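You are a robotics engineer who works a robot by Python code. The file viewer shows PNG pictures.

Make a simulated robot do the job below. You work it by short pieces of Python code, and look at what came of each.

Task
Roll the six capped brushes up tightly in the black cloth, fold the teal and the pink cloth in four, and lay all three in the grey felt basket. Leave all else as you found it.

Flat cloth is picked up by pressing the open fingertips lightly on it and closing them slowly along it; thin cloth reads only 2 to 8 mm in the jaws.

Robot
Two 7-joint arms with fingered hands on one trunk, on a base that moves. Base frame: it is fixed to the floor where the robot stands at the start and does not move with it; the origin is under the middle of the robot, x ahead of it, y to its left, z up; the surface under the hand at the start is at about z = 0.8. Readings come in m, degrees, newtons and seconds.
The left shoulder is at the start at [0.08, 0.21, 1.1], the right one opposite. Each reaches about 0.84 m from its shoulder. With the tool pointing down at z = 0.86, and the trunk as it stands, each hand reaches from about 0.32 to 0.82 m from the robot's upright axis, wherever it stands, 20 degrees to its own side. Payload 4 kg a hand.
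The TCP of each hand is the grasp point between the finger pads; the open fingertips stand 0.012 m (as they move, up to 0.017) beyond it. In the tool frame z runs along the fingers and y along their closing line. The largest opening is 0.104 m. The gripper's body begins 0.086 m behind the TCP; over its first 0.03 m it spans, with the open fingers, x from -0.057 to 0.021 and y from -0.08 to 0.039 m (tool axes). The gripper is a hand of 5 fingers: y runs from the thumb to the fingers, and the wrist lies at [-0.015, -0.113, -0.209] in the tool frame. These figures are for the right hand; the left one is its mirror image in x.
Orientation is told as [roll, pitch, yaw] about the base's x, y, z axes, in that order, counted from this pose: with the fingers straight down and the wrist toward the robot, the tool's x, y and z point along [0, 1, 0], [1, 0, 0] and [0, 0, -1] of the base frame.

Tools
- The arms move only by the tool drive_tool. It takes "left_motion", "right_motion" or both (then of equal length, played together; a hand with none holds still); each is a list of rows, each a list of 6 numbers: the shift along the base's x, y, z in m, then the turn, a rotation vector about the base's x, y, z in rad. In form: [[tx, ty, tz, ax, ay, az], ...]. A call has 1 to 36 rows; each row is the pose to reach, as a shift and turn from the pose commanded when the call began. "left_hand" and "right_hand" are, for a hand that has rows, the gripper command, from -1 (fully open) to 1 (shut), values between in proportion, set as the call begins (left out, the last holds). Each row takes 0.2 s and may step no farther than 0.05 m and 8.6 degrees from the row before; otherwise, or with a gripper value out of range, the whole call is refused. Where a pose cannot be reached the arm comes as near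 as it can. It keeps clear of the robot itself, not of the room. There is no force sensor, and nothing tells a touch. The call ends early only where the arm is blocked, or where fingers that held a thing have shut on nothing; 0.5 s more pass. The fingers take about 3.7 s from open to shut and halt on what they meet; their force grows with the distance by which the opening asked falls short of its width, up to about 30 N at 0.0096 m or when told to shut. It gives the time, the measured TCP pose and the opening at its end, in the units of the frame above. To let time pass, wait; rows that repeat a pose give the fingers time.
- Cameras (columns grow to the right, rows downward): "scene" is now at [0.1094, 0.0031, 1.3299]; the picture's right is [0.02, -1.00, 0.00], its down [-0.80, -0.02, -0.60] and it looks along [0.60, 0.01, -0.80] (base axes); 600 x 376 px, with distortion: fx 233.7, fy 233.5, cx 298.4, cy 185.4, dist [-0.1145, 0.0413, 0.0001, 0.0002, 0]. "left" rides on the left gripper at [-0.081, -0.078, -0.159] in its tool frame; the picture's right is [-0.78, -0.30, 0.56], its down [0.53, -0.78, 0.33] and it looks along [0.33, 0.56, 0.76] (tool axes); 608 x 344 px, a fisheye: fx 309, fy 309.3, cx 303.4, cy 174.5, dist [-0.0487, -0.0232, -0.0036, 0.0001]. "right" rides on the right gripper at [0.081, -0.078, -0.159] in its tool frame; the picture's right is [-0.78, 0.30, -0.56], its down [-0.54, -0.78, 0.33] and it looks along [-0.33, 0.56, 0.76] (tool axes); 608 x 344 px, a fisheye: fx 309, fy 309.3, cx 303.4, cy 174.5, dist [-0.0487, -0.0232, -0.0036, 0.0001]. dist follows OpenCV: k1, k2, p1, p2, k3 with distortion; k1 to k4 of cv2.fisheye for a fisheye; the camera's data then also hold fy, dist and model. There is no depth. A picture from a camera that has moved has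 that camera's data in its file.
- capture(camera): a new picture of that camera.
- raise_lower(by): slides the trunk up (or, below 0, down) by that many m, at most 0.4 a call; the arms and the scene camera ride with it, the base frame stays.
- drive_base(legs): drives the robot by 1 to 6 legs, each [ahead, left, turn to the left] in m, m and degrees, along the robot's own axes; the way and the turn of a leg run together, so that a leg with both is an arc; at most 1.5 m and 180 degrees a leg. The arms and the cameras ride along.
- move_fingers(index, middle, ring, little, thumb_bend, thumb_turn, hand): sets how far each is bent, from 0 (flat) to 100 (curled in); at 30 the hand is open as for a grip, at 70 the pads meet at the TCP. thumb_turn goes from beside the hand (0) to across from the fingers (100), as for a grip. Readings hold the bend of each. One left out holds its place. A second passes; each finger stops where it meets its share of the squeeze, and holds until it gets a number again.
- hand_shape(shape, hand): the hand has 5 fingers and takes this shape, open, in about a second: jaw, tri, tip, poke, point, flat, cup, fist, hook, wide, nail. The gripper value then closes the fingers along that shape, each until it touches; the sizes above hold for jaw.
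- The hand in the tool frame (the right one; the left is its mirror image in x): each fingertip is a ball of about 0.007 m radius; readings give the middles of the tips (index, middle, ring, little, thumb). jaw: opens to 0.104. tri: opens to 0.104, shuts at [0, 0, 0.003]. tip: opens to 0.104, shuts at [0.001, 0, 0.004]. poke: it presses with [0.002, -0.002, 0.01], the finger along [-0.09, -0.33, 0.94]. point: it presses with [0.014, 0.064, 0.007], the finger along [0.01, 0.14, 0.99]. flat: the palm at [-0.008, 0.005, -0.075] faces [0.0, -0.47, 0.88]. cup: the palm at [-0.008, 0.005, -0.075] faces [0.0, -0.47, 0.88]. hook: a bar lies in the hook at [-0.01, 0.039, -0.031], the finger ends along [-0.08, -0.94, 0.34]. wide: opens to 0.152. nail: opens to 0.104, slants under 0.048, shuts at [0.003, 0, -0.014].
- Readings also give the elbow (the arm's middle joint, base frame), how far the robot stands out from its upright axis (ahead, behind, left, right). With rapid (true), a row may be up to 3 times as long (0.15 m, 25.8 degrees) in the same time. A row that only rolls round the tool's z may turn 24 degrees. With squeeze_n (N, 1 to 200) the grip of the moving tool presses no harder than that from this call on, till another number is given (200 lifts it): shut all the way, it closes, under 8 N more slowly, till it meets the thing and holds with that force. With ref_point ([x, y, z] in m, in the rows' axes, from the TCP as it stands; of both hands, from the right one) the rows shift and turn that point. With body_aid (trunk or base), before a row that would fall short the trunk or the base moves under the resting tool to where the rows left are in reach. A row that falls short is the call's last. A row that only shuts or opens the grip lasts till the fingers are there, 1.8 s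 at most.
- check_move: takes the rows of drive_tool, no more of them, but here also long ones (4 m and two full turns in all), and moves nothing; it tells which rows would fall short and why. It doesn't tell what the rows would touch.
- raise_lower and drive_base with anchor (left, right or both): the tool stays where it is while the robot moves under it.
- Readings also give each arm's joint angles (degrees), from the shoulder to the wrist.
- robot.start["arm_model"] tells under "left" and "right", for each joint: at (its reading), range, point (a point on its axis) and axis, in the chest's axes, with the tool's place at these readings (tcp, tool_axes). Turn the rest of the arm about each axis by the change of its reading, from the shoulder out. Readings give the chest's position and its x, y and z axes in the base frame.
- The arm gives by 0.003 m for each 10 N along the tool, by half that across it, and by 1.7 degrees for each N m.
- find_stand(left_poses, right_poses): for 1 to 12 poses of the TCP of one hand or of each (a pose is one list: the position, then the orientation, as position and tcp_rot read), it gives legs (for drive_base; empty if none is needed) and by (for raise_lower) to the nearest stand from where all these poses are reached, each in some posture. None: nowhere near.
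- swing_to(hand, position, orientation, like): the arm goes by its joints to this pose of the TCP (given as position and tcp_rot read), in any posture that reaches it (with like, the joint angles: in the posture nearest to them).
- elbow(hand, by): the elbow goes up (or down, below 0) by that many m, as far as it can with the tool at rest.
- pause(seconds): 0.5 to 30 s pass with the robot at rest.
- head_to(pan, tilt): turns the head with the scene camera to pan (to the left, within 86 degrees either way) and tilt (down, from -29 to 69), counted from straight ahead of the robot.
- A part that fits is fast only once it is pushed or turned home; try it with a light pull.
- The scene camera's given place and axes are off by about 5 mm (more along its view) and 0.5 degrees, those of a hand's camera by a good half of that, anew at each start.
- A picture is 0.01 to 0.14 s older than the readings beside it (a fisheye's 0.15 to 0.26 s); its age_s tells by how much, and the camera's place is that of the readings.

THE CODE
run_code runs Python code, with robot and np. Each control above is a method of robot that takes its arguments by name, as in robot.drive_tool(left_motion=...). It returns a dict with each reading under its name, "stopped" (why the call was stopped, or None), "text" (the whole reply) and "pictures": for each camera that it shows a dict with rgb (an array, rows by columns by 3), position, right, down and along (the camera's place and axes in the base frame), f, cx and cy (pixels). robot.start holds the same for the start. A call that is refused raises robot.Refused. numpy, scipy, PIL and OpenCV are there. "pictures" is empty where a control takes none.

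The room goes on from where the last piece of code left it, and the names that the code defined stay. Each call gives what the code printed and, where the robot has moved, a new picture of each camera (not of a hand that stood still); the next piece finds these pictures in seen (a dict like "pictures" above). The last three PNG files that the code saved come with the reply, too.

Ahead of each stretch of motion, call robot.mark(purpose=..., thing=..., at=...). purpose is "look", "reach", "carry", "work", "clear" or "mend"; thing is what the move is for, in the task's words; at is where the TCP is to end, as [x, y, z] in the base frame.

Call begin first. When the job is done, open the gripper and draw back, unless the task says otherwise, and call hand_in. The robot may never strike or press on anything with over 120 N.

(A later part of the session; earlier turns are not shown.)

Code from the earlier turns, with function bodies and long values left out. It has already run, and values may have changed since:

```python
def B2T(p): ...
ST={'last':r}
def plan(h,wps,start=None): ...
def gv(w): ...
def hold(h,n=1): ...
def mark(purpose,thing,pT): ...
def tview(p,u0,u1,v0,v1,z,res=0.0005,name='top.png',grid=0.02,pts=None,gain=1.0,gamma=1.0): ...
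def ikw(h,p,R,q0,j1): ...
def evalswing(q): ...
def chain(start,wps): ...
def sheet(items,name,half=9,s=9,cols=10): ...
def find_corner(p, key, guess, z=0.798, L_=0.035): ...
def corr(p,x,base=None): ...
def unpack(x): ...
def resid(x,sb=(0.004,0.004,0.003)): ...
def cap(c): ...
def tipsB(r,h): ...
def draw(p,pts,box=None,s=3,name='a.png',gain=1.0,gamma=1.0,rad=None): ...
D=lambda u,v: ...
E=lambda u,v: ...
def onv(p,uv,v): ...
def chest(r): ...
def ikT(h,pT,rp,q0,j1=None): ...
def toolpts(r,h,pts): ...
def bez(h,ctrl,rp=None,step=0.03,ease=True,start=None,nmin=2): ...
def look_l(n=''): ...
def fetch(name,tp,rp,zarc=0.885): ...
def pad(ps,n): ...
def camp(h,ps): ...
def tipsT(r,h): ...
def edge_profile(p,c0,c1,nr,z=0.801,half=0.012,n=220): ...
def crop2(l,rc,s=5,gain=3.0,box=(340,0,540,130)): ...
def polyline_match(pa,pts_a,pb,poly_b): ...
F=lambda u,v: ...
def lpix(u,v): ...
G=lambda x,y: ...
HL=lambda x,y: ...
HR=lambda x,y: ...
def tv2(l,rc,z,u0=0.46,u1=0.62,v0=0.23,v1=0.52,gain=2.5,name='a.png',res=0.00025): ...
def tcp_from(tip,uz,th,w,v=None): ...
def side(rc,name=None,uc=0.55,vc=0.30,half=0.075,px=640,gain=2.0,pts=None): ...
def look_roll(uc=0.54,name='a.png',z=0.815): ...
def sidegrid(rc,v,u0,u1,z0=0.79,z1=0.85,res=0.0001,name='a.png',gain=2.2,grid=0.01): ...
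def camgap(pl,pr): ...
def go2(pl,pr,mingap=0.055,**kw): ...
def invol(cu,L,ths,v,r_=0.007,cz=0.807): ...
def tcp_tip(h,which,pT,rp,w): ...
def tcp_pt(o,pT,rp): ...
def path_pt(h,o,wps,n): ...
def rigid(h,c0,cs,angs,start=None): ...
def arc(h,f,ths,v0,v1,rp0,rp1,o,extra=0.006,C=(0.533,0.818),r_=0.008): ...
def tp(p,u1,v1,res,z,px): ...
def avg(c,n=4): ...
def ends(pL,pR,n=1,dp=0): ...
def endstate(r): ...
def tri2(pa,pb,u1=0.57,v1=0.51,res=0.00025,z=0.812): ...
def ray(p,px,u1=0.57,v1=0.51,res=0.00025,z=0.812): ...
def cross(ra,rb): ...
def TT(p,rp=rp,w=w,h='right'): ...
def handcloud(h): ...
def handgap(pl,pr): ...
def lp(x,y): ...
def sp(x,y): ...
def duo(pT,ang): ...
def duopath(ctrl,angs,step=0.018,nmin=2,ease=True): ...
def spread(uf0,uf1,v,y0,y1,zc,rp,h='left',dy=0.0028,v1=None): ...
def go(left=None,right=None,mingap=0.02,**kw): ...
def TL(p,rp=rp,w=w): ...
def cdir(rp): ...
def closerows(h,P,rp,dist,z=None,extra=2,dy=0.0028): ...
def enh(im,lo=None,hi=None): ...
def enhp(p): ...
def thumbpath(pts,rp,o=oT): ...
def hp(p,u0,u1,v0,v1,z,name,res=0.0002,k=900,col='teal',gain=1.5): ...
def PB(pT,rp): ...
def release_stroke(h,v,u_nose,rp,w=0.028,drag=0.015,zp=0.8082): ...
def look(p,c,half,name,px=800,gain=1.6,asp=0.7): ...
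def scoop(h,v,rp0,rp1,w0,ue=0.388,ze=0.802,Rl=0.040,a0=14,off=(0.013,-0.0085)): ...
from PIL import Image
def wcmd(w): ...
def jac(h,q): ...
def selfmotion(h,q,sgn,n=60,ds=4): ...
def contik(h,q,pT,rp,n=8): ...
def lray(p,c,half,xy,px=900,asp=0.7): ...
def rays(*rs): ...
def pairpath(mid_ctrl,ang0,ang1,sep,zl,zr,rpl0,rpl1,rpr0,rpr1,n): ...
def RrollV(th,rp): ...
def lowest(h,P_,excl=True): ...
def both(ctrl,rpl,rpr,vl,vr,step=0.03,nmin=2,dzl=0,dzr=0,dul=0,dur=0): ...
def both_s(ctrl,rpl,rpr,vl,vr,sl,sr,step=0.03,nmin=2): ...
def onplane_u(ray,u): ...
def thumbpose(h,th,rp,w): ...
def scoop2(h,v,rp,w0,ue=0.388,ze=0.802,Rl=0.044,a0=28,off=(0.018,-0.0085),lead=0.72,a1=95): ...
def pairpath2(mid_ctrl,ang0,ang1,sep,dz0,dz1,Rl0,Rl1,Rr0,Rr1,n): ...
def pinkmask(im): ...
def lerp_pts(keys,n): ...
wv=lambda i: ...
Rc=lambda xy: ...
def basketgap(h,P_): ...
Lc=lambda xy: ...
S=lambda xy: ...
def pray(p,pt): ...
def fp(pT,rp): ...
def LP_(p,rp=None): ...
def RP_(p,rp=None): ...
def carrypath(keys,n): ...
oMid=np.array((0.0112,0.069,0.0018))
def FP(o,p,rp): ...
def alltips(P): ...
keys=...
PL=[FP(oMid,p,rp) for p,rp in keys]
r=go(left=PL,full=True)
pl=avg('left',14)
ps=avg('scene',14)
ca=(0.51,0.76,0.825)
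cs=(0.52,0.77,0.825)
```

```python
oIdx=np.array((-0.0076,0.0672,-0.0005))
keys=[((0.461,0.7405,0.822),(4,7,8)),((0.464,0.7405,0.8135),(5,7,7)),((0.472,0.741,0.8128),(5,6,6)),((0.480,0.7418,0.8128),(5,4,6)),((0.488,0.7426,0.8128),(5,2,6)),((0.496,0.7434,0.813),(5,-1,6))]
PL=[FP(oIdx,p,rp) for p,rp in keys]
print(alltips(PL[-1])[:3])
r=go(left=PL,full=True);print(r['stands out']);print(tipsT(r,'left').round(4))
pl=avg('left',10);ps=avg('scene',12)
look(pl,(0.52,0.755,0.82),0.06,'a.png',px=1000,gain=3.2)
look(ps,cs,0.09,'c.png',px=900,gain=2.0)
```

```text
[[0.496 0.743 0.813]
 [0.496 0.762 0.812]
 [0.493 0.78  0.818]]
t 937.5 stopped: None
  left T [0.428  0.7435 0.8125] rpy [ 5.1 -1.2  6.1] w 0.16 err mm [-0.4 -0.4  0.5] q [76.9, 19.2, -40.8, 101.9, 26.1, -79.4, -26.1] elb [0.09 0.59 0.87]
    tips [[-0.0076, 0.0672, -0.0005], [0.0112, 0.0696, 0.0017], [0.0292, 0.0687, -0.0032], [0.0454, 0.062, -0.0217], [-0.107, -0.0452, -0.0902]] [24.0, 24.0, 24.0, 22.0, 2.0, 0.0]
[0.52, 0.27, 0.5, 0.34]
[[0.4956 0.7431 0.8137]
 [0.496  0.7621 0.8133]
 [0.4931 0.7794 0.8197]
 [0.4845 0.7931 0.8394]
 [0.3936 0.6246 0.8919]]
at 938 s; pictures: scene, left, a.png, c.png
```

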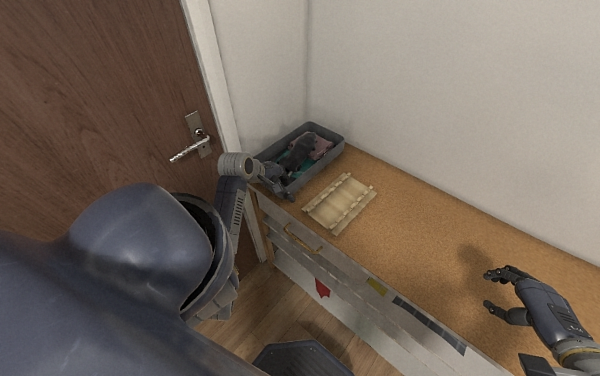

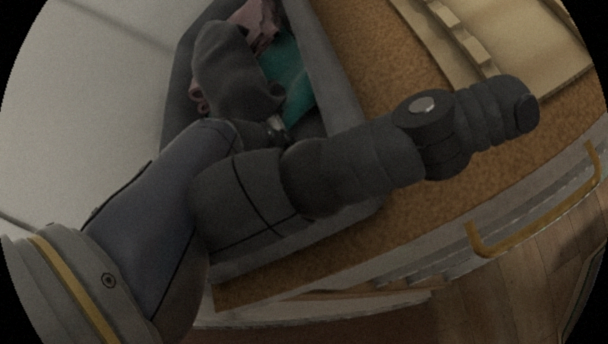

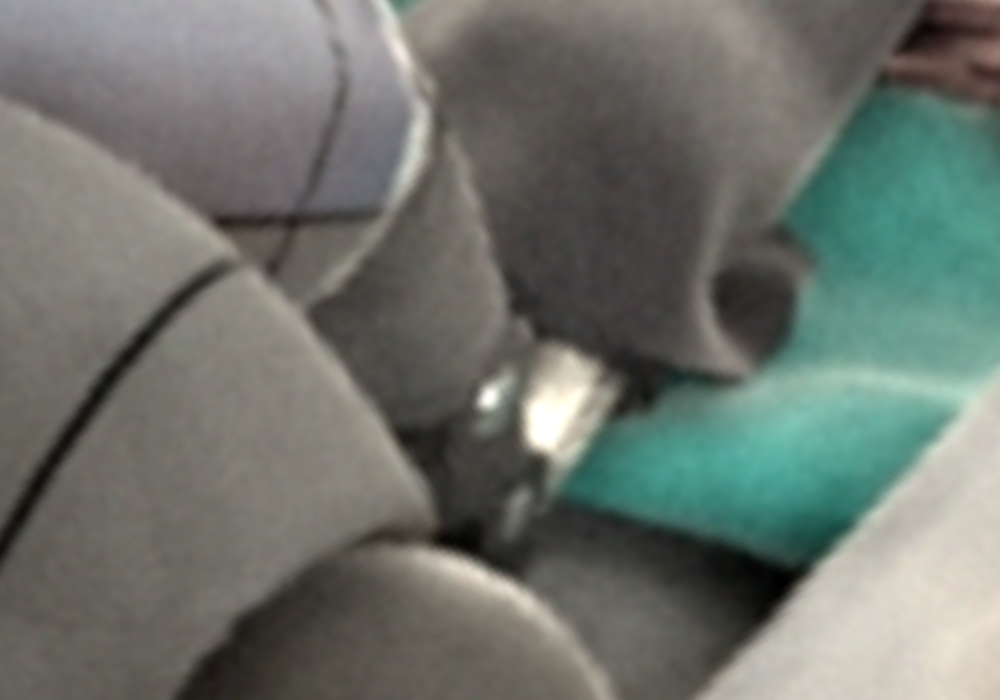

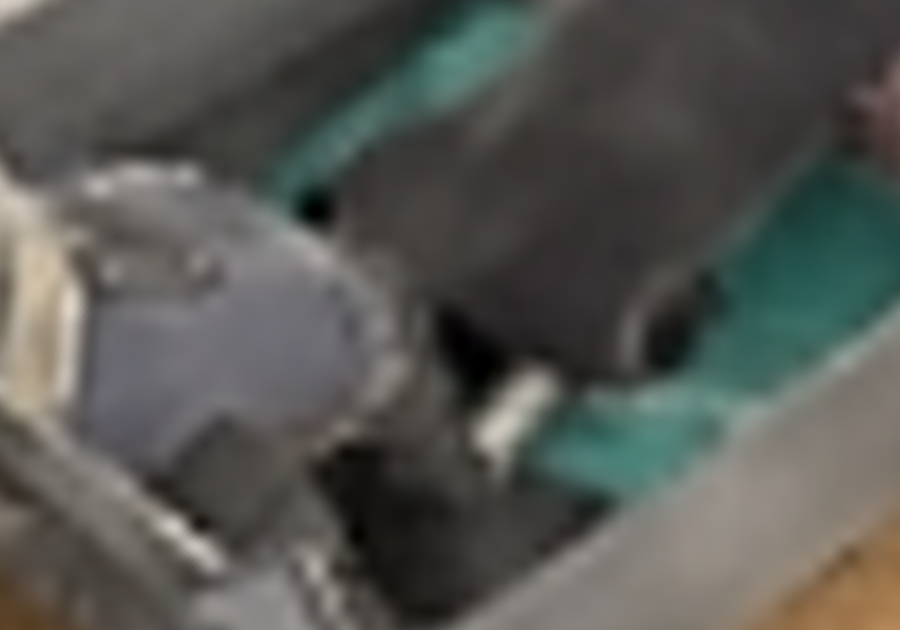

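```python
keys=[((0.502,0.744,0.8133),(5,-3,6)),((0.508,0.7447,0.8138),(5,-5,6)),((0.514,0.7454,0.8143),(5,-7,6)),((0.519,0.746,0.8148),(5,-8,6)),((0.523,0.7465,0.815),(5,-8,6))]
PL=[FP(oIdx,p,rp) for p,rp in keys]
r=go(left=PL,full=True);print(tipsT(r,'left').round(4))
keys=[((0.519,0.746,0.818),(5,-8,6)),((0.510,0.746,0.824),(5,-6,6)),((0.497,0.750,0.830),(5,-3,6)),((0.483,0.758,0.832),(5,0,6)),((0.474,0.767,0.828),(5,3,6))]
PL=[FP(oIdx,p,rp) for p,rp in keys]
r=go(left=PL,full=True);print(r['stands out']);print(tipsT(r,'left').round(4))
pl=avg('left',14);ps=avg('scene',14)
look(pl,(0.525,0.765,0.82),0.06,'a.png',px=1000,gain=3.4)
tview(pl,0.44,0.64,0.68,0.86,0.815,res=0.00025,name='b.png',gain=3.0,gamma=0.85)
look(ps,cs,0.09,'c.png',px=900,gain=2.2)
```

```text
t 939.0 stopped: None
  left T [0.4551 0.7471 0.8062] rpy [ 4.9 -7.8  6.1] w 0.16 err mm [-0.9 -0.   0.4] q [76.1, 17.4, -40.1, 98.9, 28.3, -69.7, -28.5] elb [0.09 0.58 0.87]
    tips [[-0.0076, 0.0672, -0.0005], [0.0112, 0.0696, 0.0017], [0.0294, 0.0685, -0.0023], [0.0454, 0.062, -0.0217], [-0.107, -0.0452, -0.0902]] [24.0, 24.0, 24.0, 22.0, 2.0, 0.0]
[[0.5222 0.7466 0.8152]
 [0.5226 0.7657 0.8149]
 [0.5189 0.7832 0.8203]
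 [0.5082 0.7964 0.8399]
 [0.4119 0.6275 0.88  ]]
t 940.5 stopped: None
  left T [0.4059 0.768  0.8322] rpy [5.  2.8 6. ] w 0.16 err mm [-0.6  0.4  0.5] q [79.3, 25.4, -40.3, 101.3, 29.8, -87.0, -26.0] elb [0.09 0.62 0.88]
    tips [[-0.0076, 0.0672, -0.0005], [0.0112, 0.0696, 0.0017], [0.0294, 0.0685, -0.0023], [0.0454, 0.062, -0.0217], [-0.107, -0.0452, -0.0902]] [24.0, 24.0, 24.0, 22.0, 2.0, 0.0]
[0.52, 0.27, 0.52, 0.34]
[[0.4734 0.7674 0.8288]
 [0.4738 0.7865 0.8281]
 [0.4711 0.8041 0.8337]
 [0.4642 0.8177 0.8547]
 [0.3769 0.6498 0.9148]]
at 941 s; pictures: scene, left, a.png, b.png, c.png
```

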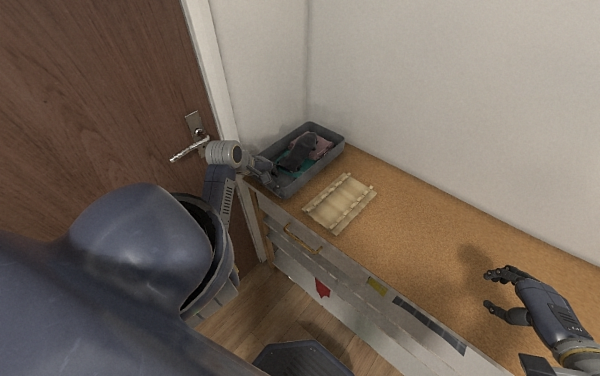

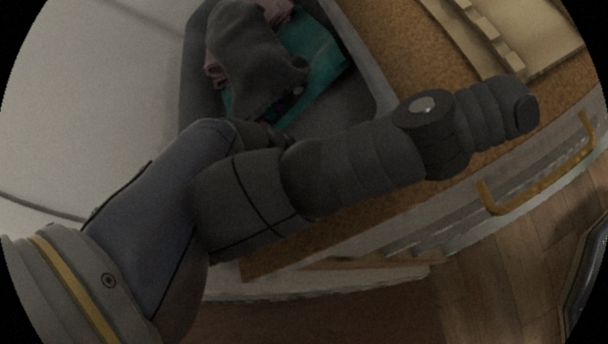

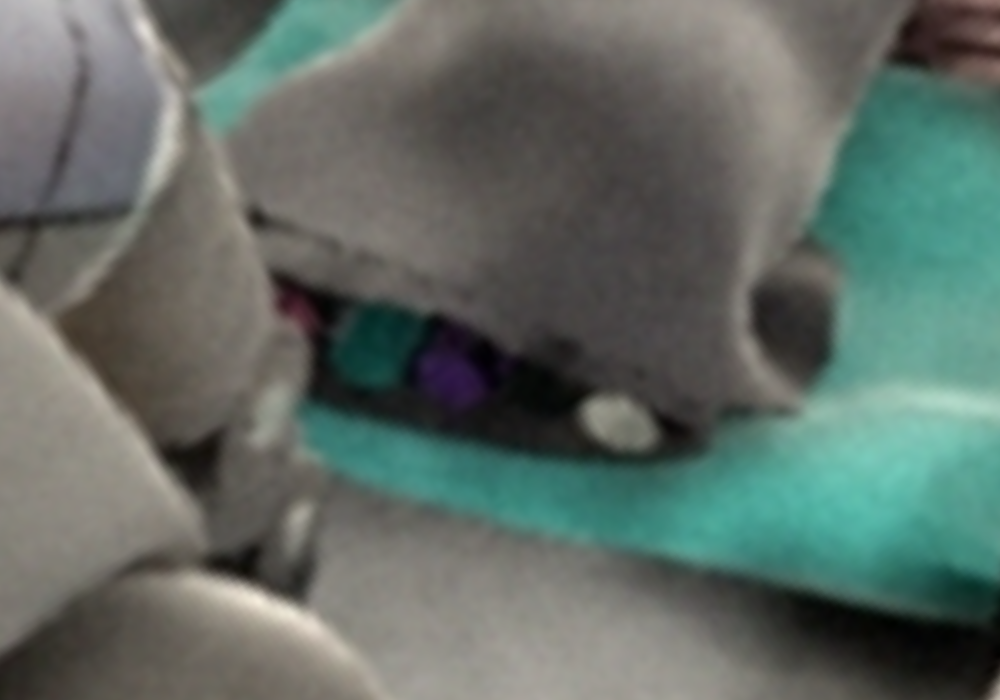

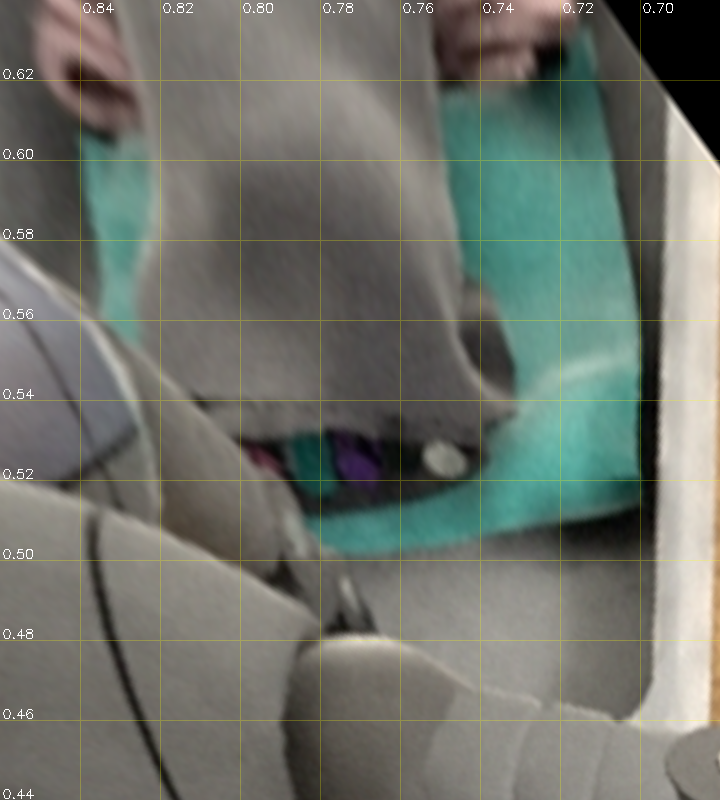

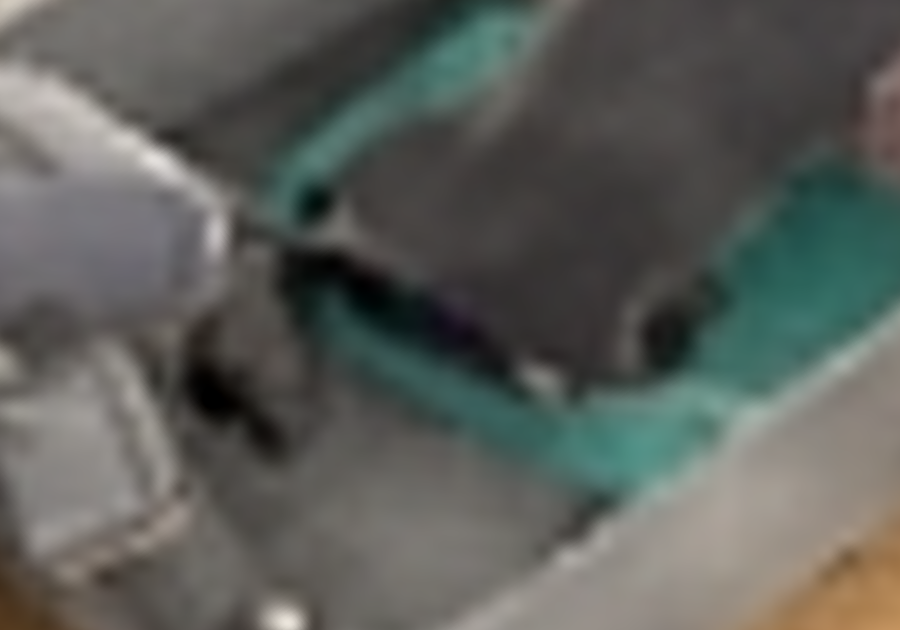

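```python
mark('clear','black cloth roll',(0.56,0.76,0.95))
PL=bez('left',[(0.41,0.766,0.90),(0.46,0.76,0.955),(0.56,0.755,0.955)],(0,2,40),step=0.03)
c=go(left=PL,check=True)
r=go(left=PL,lw=0.085,full=True);print(r['stands out'])
pl=avg('left',20);ps=avg('scene',14)
print(B2T(pl['position']))
look(pl,(0.62,0.78,0.83),0.13,'a.png',px=1000,gain=2.8)
tview(pl,0.48,0.78,0.68,0.90,0.83,res=0.0003,name='b.png',gain=2.6,gamma=0.85)
look(ps,(0.61,0.785,0.83),0.16,'c.png',px=1000,gain=1.8)
```

```text
10 rows every row is in reach
left fingertips at the last pose, as now bent (base frame): [[0.709, 0.711, 0.954], [0.701, 0.727, 0.951], [0.69, 0.742, 0.956], [0.677, 0.752, 0.975], [0.672, 0.568, 1.047]]
t 942.9 stopped: None
  left T [0.5599 0.7549 0.9559] rpy [ 0.2  2.2 40.2] w 0.0835 err mm [-0.1 -0.1  0.9] q [47.0, 56.5, -34.3, 80.8, 15.7, -96.4, 28.5] elb [0.23 0.69 0.98]
    tips [[-0.0062, 0.0502, 0.0039], [0.0103, 0.0486, 0.0041], [0.027, 0.0499, 0.0003], [0.0425, 0.0473, -0.0137], [0.0, -0.0499, 0.0032]] [37.0, 37.0, 37.0, 40.0, 39.0, 98.0]
[0.62, 0.27, 0.53, 0.34]
[0.5578 0.6478 1.1146]
at 943 s; pictures: scene, left, a.png, b.png, c.png
```

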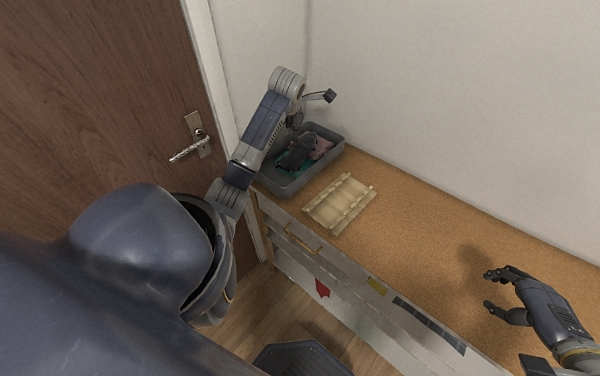

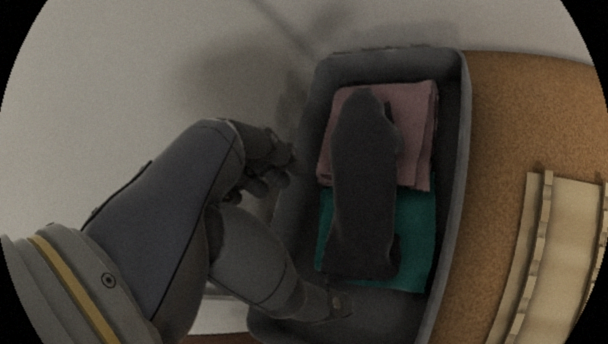

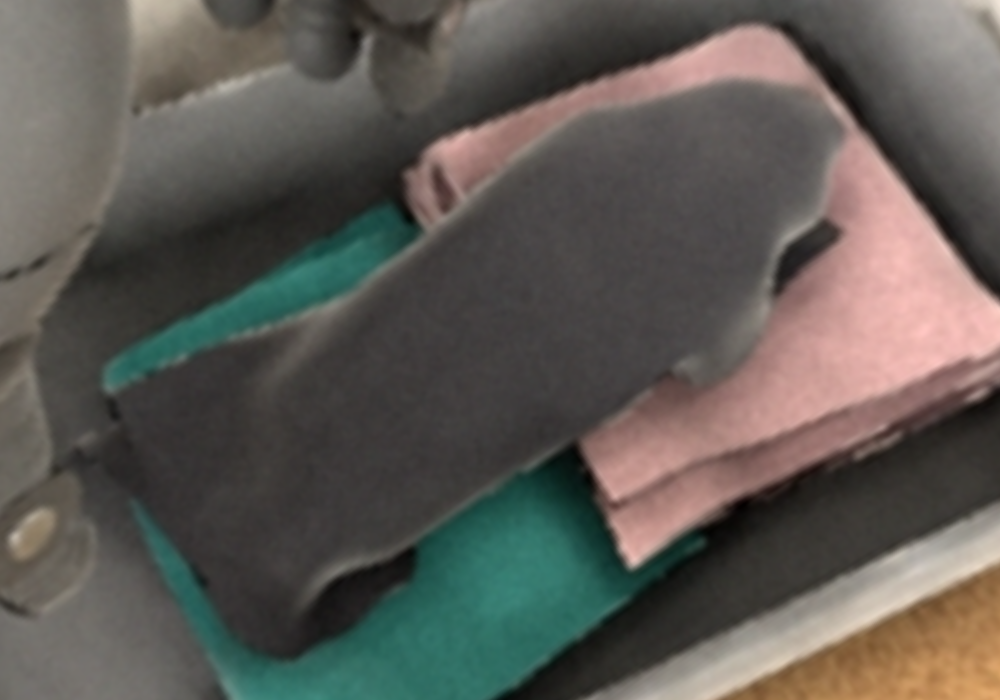

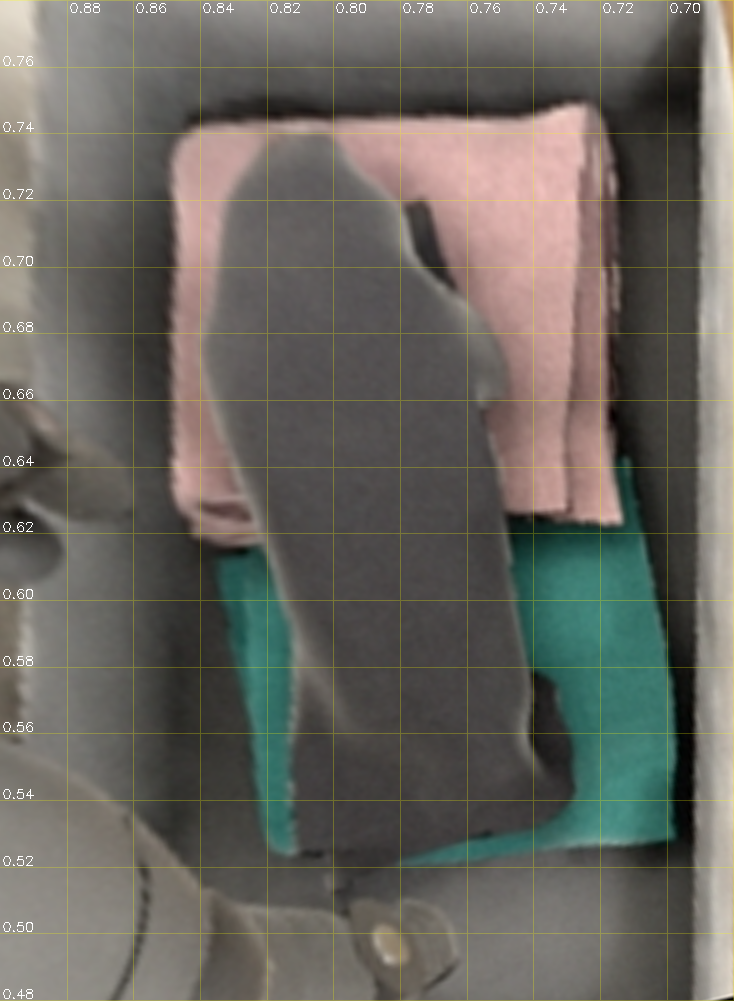

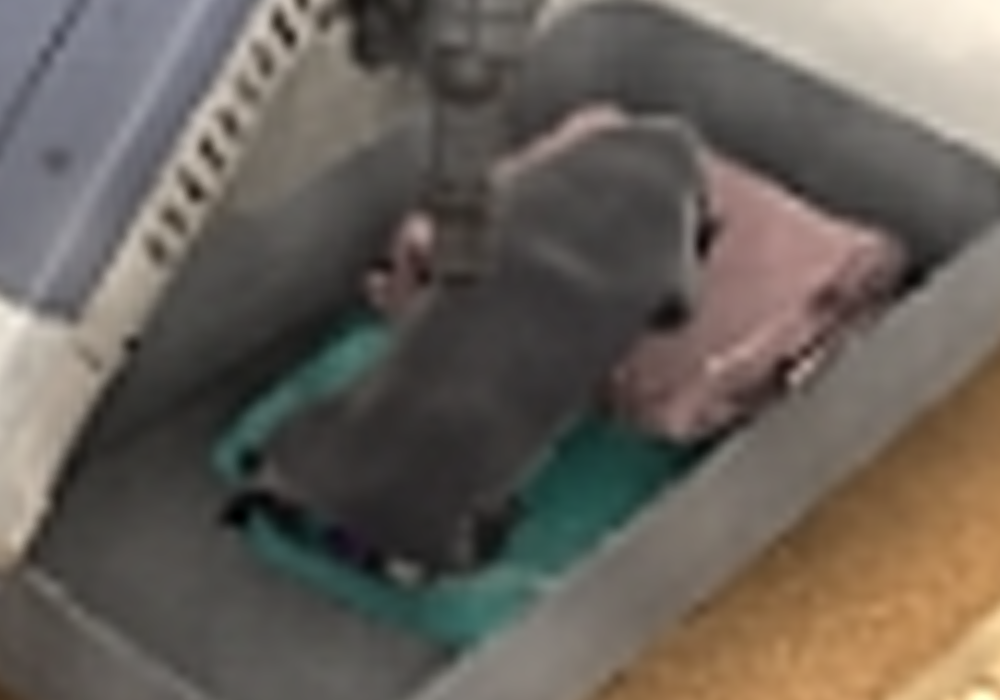

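```python
ca=(0.62,0.78,0.83);cs=(0.61,0.785,0.83)
def LS(nm,a,b): print(nm,rays(lray(pl,ca,0.13,a,px=1000),lray(ps,cs,0.16,b,px=1000)))
LS('dark corner',(838,232),(716,222))
LS('notch',(688,378),(672,322))
LS('pink hem corner',(630,566),(683,440))
LS('pink top corner',(612,500),(660,408))
LS('far tip',(843,135),(690,130))
LS('near curl',(412,560),(515,505))
LS('near left corner',(115,392),(258,455))
pl_top=pl
im=look(pl,(0.68,0.79,0.835),0.07,None,px=900,gain=2.8)
Image.fromarray(np.clip((im.astype(float)-40)*1.8,0,255).astype(np.uint8)).save('a.png')
im=look(ps,(0.66,0.79,0.835),0.09,None,px=900,gain=1.9)
Image.fromarray(np.clip((im.astype(float)-30)*1.6,0,255).astype(np.uint8)).save('b.png')
pr=avg('right',16);print(B2T(pr['position']))
look(pr,(0.62,0.78,0.845),0.14,'c.png',px=1000,gain=2.6)
```

```text
dark corner (array([0.728 , 0.7833, 0.8125]), [0.0025, 0.0025])
notch (array([0.6619, 0.7543, 0.825 ]), [0.0007, 0.0007])
pink hem corner (array([0.6247, 0.7187, 0.8194]), [0.0024, 0.0024])
pink top corner (array([0.6291, 0.7337, 0.8216]), [0.0005, 0.0005])
far tip (array([0.7259, 0.7943, 0.8475]), [0.0032, 0.0032])
near curl (array([0.5774, 0.7474, 0.8069]), [0.0026, 0.0026])
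near left corner (array([0.5257, 0.8114, 0.8278]), [0.0006, 0.0006])
[0.3181 0.129  1.0161]
at 943 s; pictures: a.png, b.png, c.png
```

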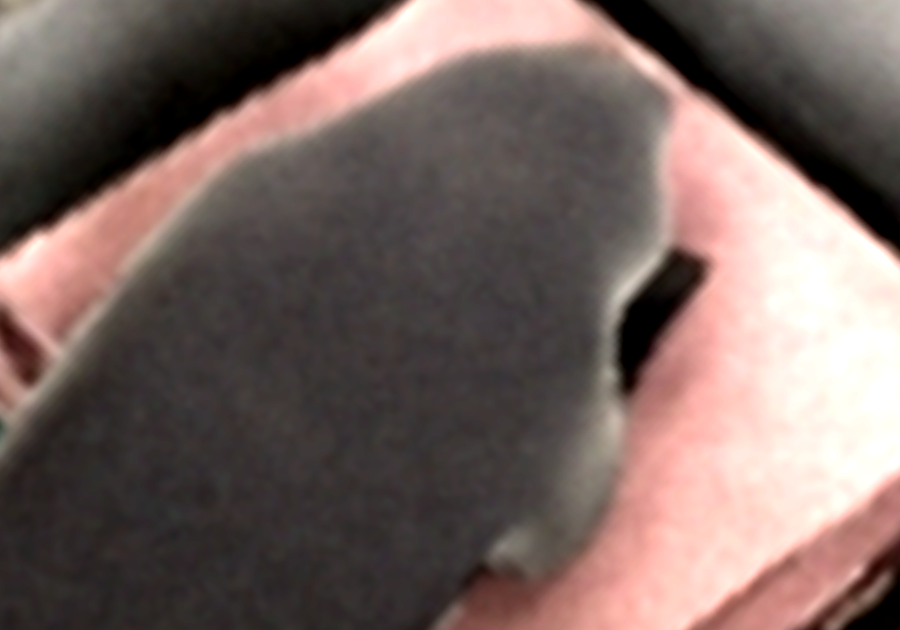

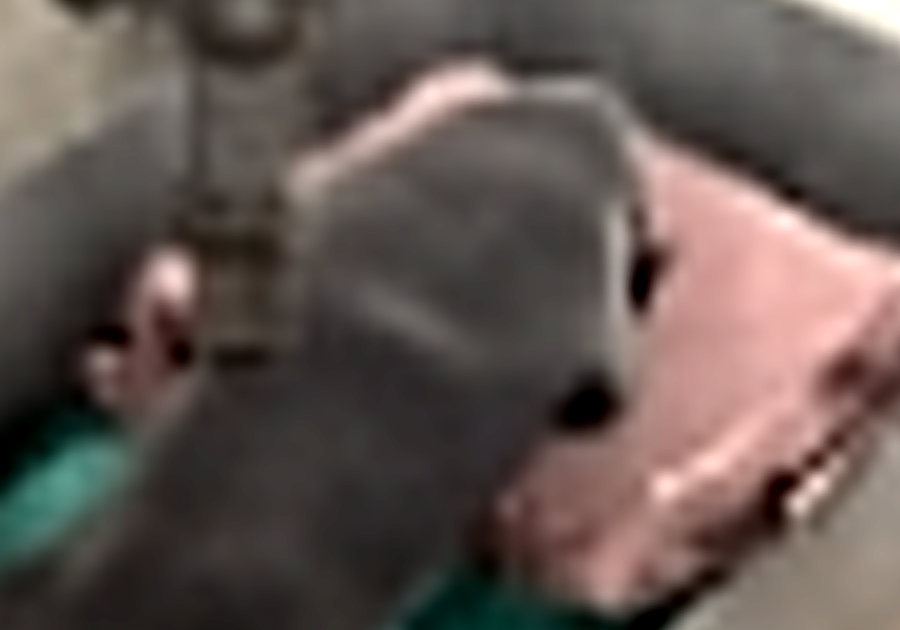

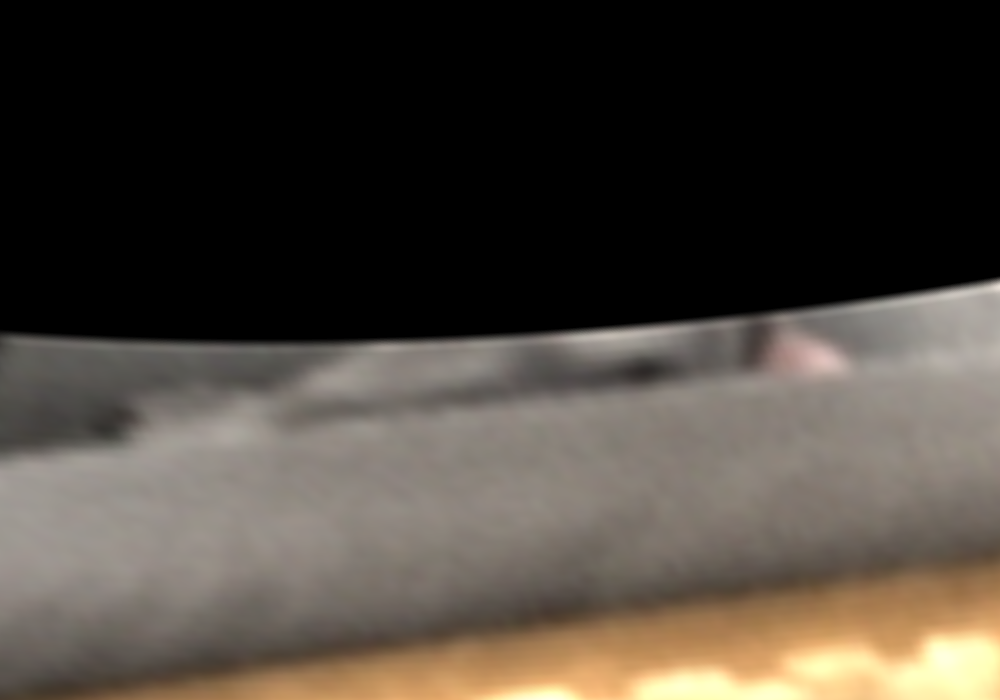

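```python
from PIL import Image
a=robot.capture(camera='scene'); b=robot.capture(camera='left')
p=a['pictures']['scene']['rgb']; q=b['pictures']['left']['rgb']
Image.fromarray(p).resize((1500,940),Image.LANCZOS).save('s.png')
Image.fromarray(q).resize((1520,860),Image.LANCZOS).save('l.png')
print(a['text'][:1500])
import inspect
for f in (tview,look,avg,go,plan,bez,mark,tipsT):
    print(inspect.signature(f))
```

```text
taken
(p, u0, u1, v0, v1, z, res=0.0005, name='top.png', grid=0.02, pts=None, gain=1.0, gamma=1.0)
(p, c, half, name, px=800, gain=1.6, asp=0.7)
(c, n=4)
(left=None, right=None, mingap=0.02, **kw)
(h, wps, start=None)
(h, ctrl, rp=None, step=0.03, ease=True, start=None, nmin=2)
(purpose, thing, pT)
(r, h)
at 943 s; pictures: s.png, l.png
```

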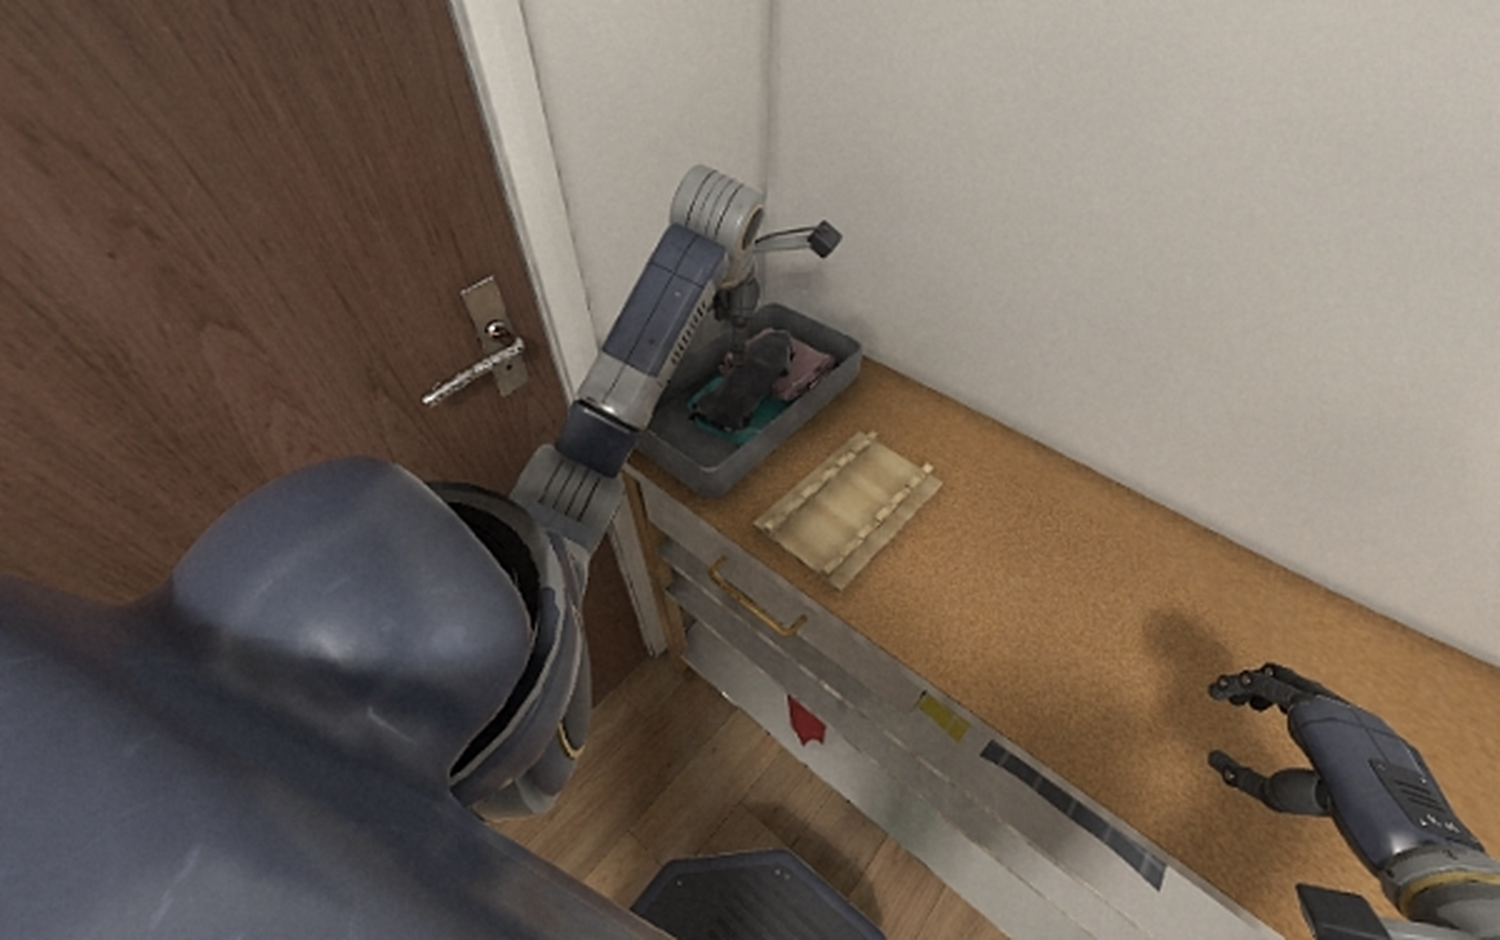

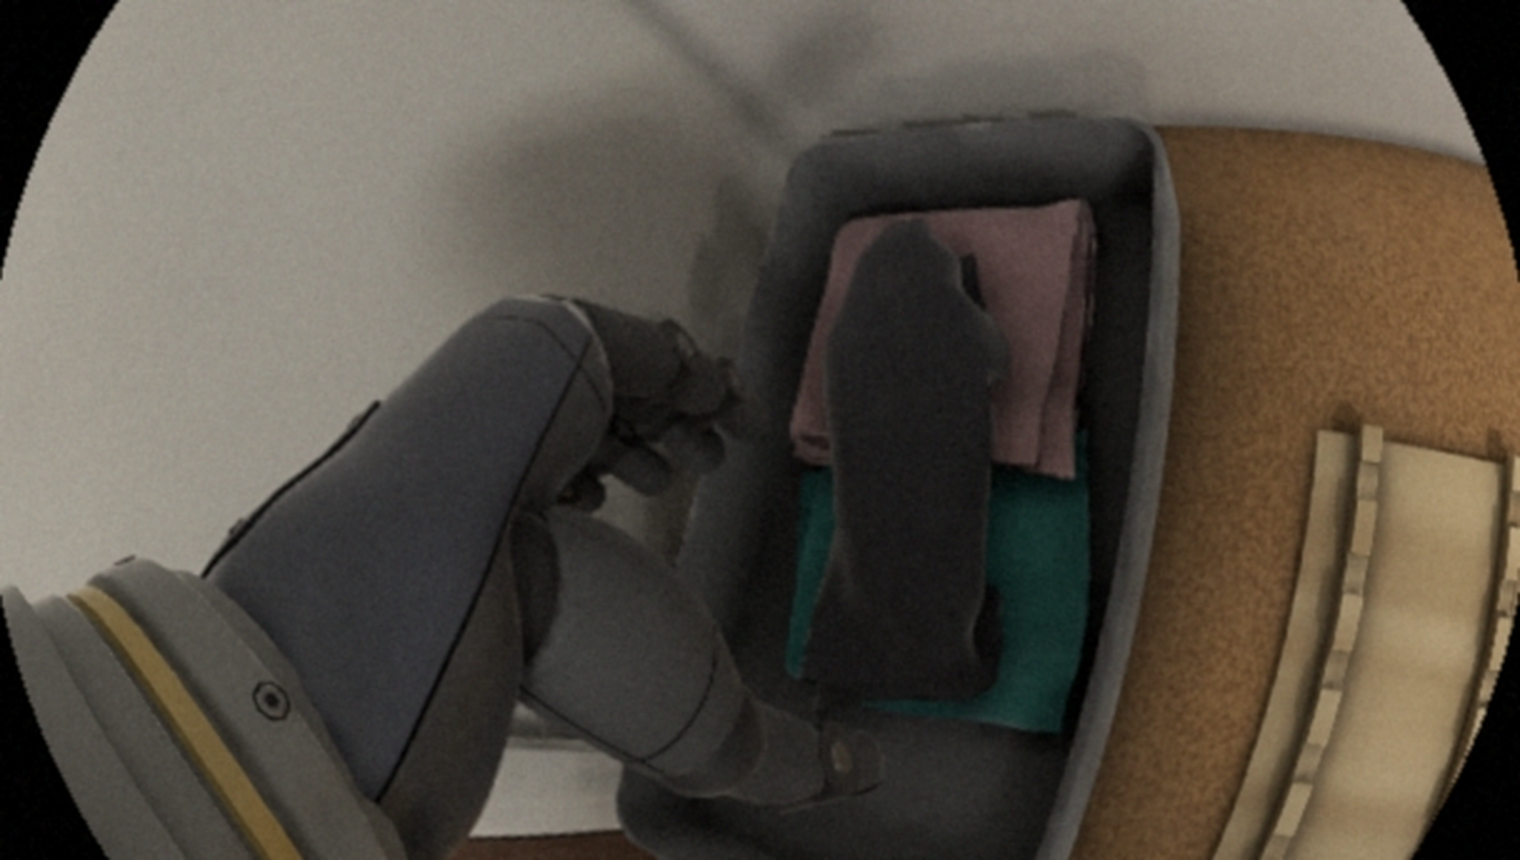

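```python
pl=avg('left',8); ps=avg('scene',8)
tview(pl,0.48,0.78,0.68,0.90,0.828,res=0.0003,name='t1.png',gain=2.2,gamma=0.8)
look(ps,[0.62,0.78,0.825],0.15,'t2.png',px=1100,gain=2.0)
look(pl,[0.63,0.78,0.825],0.15,'t3.png',px=1100,gain=2.4,asp=1.0)
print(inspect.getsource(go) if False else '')
print(B2T(pl['position']))
print(ST['last']['text'][:1800])
```

```text
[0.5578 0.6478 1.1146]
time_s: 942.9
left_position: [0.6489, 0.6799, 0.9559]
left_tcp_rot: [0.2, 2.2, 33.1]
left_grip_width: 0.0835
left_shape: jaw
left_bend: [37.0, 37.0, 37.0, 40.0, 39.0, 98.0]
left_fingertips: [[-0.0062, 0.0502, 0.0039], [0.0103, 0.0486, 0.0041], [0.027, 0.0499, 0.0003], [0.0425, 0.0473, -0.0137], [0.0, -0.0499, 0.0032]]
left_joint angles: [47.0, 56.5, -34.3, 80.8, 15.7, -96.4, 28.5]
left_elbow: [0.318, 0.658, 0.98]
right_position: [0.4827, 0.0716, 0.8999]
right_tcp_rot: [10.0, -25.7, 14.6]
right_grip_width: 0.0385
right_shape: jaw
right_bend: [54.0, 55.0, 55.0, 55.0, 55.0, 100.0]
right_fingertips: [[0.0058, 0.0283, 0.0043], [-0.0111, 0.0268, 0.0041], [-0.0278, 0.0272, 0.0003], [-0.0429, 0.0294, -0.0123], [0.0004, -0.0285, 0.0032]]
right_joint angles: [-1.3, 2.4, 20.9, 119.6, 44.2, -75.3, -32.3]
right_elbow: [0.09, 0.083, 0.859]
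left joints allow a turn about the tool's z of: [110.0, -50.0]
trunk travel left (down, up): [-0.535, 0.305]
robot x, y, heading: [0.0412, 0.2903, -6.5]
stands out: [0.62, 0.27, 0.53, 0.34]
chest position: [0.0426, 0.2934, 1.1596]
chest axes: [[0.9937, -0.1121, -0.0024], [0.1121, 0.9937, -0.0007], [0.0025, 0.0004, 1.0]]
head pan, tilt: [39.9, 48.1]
at 943 s; pictures: t1.png, t2.png, t3.png
```

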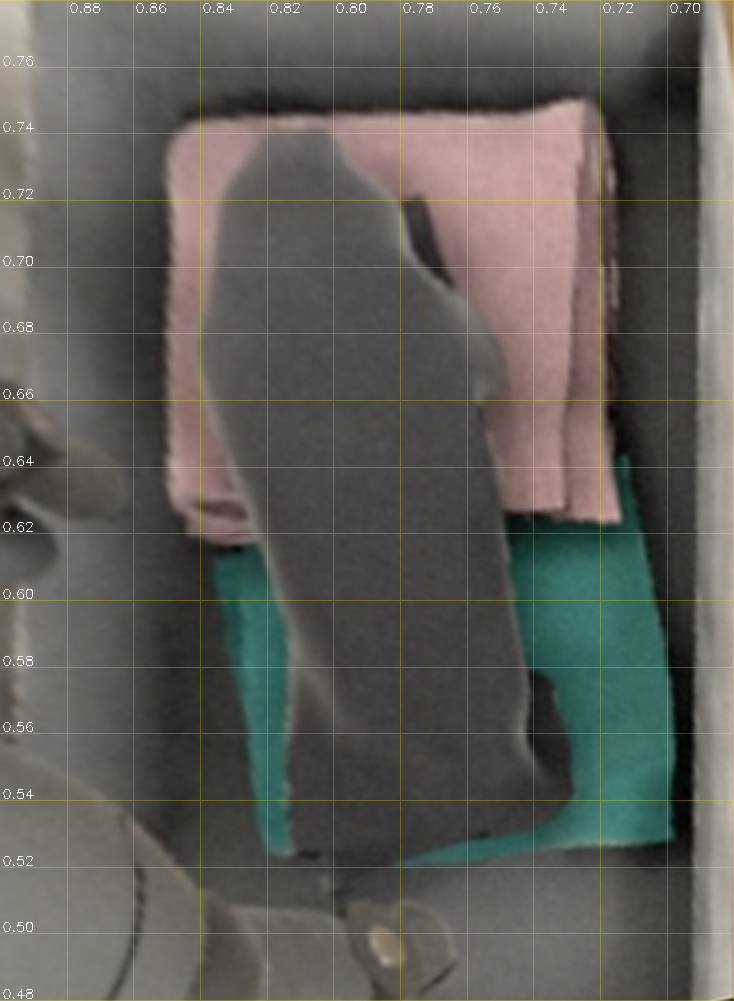

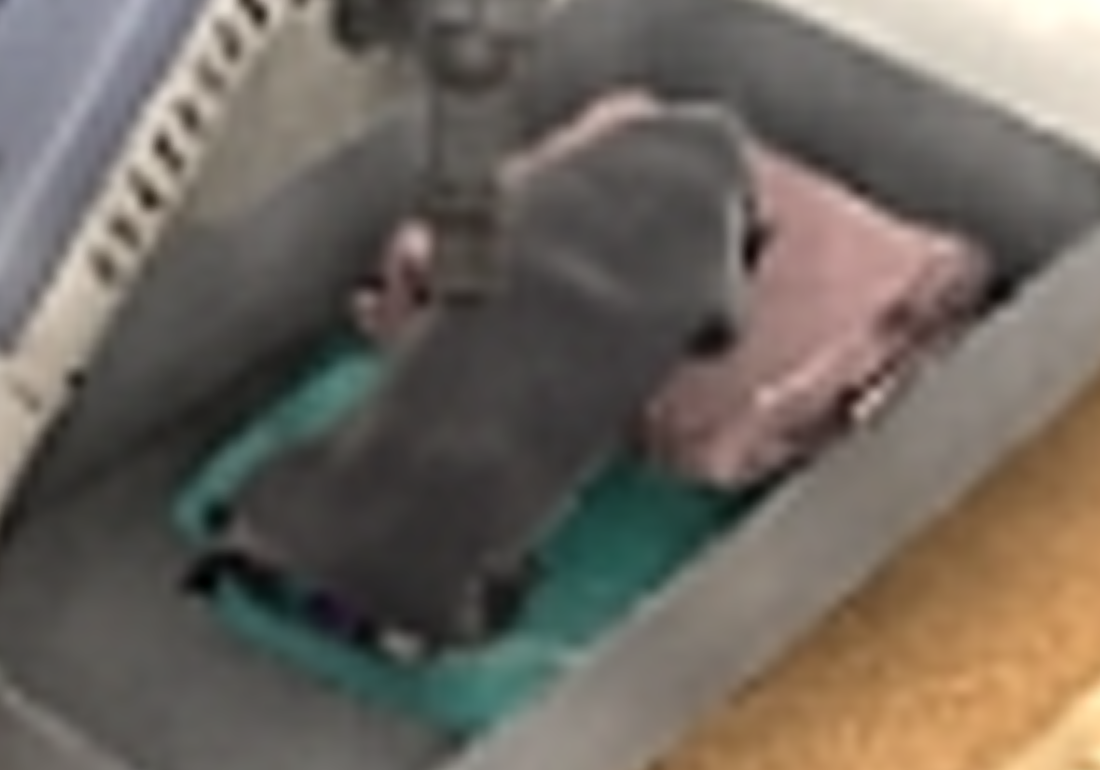

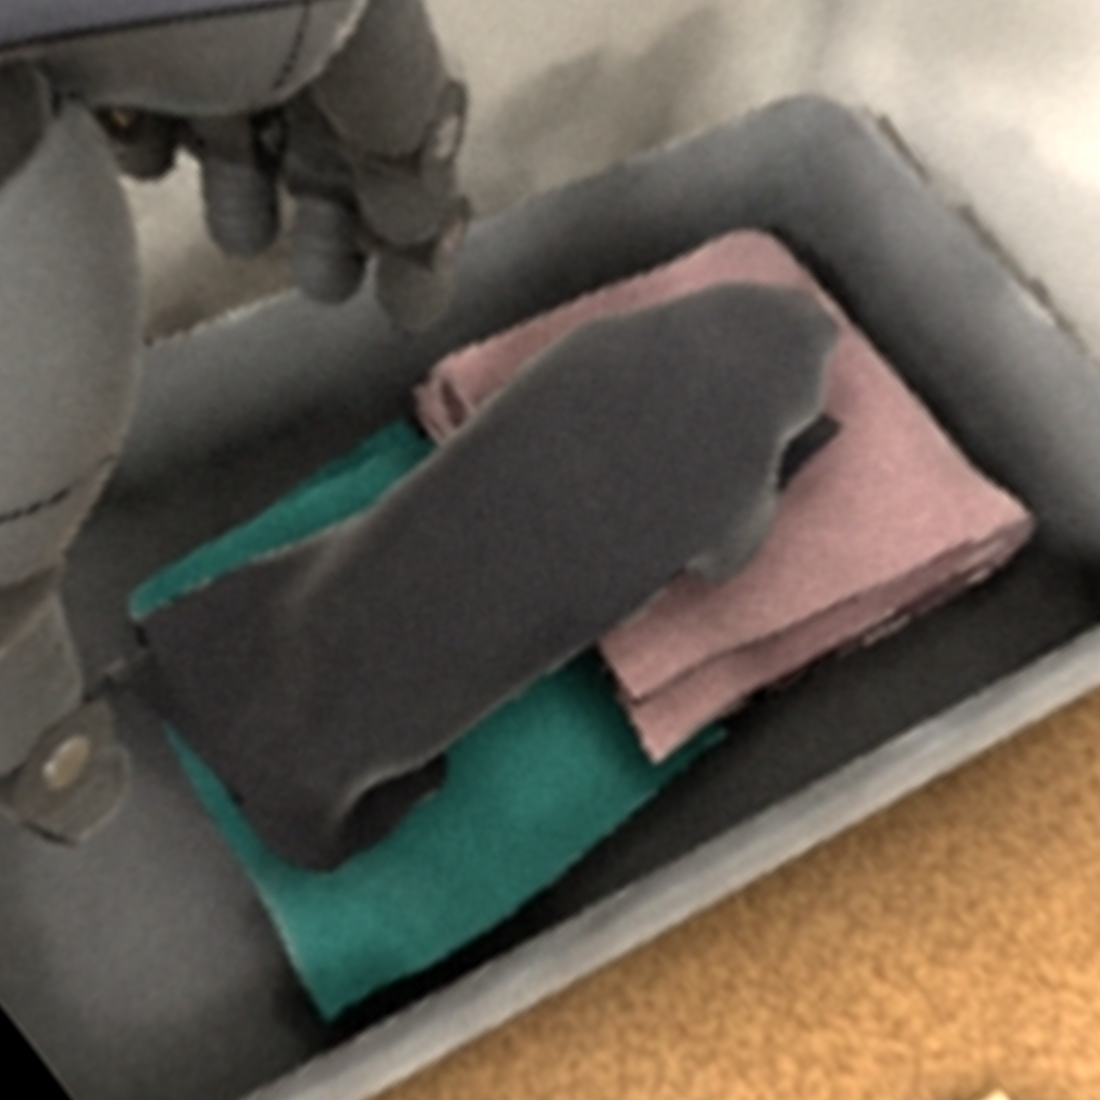

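```python
for rp in [(0,0,98),(0,-8,98),(0,-15,98),(0,-15,90),(0,-8,85),(0,0,80)]:
    print(rp)
    P=bez('left',[(0.64,0.79,0.95),(0.66,0.792,0.89),(0.66,0.792,0.836)],rp=rp,step=0.03)
    try:
        r=go(left=P,check=True)
    except Exception as e: print(e)
    print(basketgap('left',P[-3:]))
```

```text
(0, 0, 98)
10 rows left hand would fall short: row 9, 10 (row 9: joint 4 at its end (1 is at the shoulder); short by 0.006 m and 2.0 degrees; no clear posture reaches the last pose from here; it does with the base 0.1 m ahead and 0.0 to the left; it does with the tool turned by [0.0, -30.0, 0.0] degrees about the base axes; with body_aid the robot looks for a place from which the rows are in reach)
left fingertips at the last pose, as now bent (base frame): [[0.758, 0.755, 0.832], [0.741, 0.753, 0.832], [0.724, 0.754, 0.836], [0.71, 0.751, 0.85], [0.754, 0.655, 0.833]]
[(0.039, 0.854, 0.862), (0.034, 0.839, 0.863), (0.029, 0.828, 0.864)]
(0, -8, 98)
10 rows left hand would fall short: row 9, 10 (row 9: joint 4 at its end (1 is at the shoulder); short by 0.005 m and 2.0 degrees; the last pose is in reach with the trunk moved by -0.1 m; with body_aid the robot looks for a place from which the rows are in reach)
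left fingertips at the last pose, as now bent (base frame): [[0.758, 0.755, 0.839], [0.741, 0.753, 0.839], [0.724, 0.754, 0.843], [0.71, 0.748, 0.857], [0.754, 0.656, 0.826]]
[(0.036, 0.85, 0.855), (0.028, 0.834, 0.856), (0.023, 0.823, 0.856)]
(0, -15, 98)
10 rows left hand would fall short: row 9, 10 (row 9: joint 4 at its end (1 is at the shoulder); short by 0.005 m and 2.0 degrees; the last pose is in reach with the trunk moved by -0.1 m; with body_aid the robot looks for a place from which the rows are in reach)
left fingertips at the last pose, as now bent (base frame): [[0.758, 0.754, 0.845], [0.741, 0.753, 0.845], [0.724, 0.752, 0.849], [0.71, 0.746, 0.862], [0.753, 0.657, 0.82]]
[(0.031, 0.846, 0.848), (0.022, 0.83, 0.848), (0.015, 0.819, 0.848)]
(0, -15, 90)
9 rows every row is in reach
left fingertips at the last pose, as now bent (base frame): [[0.765, 0.753, 0.845], [0.748, 0.754, 0.845], [0.731, 0.756, 0.849], [0.716, 0.751, 0.862], [0.747, 0.657, 0.82]]
[(0.034, 0.85, 0.855), (0.023, 0.831, 0.85), (0.014, 0.819, 0.845)]
(0, -8, 85)
8 rows every row is in reach
left fingertips at the last pose, as now bent (base frame): [[0.769, 0.752, 0.839], [0.752, 0.755, 0.839], [0.736, 0.759, 0.843], [0.721, 0.757, 0.857], [0.742, 0.657, 0.826]]
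[(0.04, 0.859, 0.866), (0.029, 0.837, 0.862), (0.022, 0.823, 0.858)]
(0, 0, 80)
8 rows every row is in reach
left fingertips at the last pose, as now bent (base frame): [[0.773, 0.751, 0.832], [0.757, 0.755, 0.832], [0.741, 0.761, 0.836], [0.726, 0.762, 0.85], [0.738, 0.657, 0.833]]
[(0.04, 0.863, 0.875), (0.03, 0.842, 0.873), (0.025, 0.828, 0.87)]
at 943 s; pictures: scene
```

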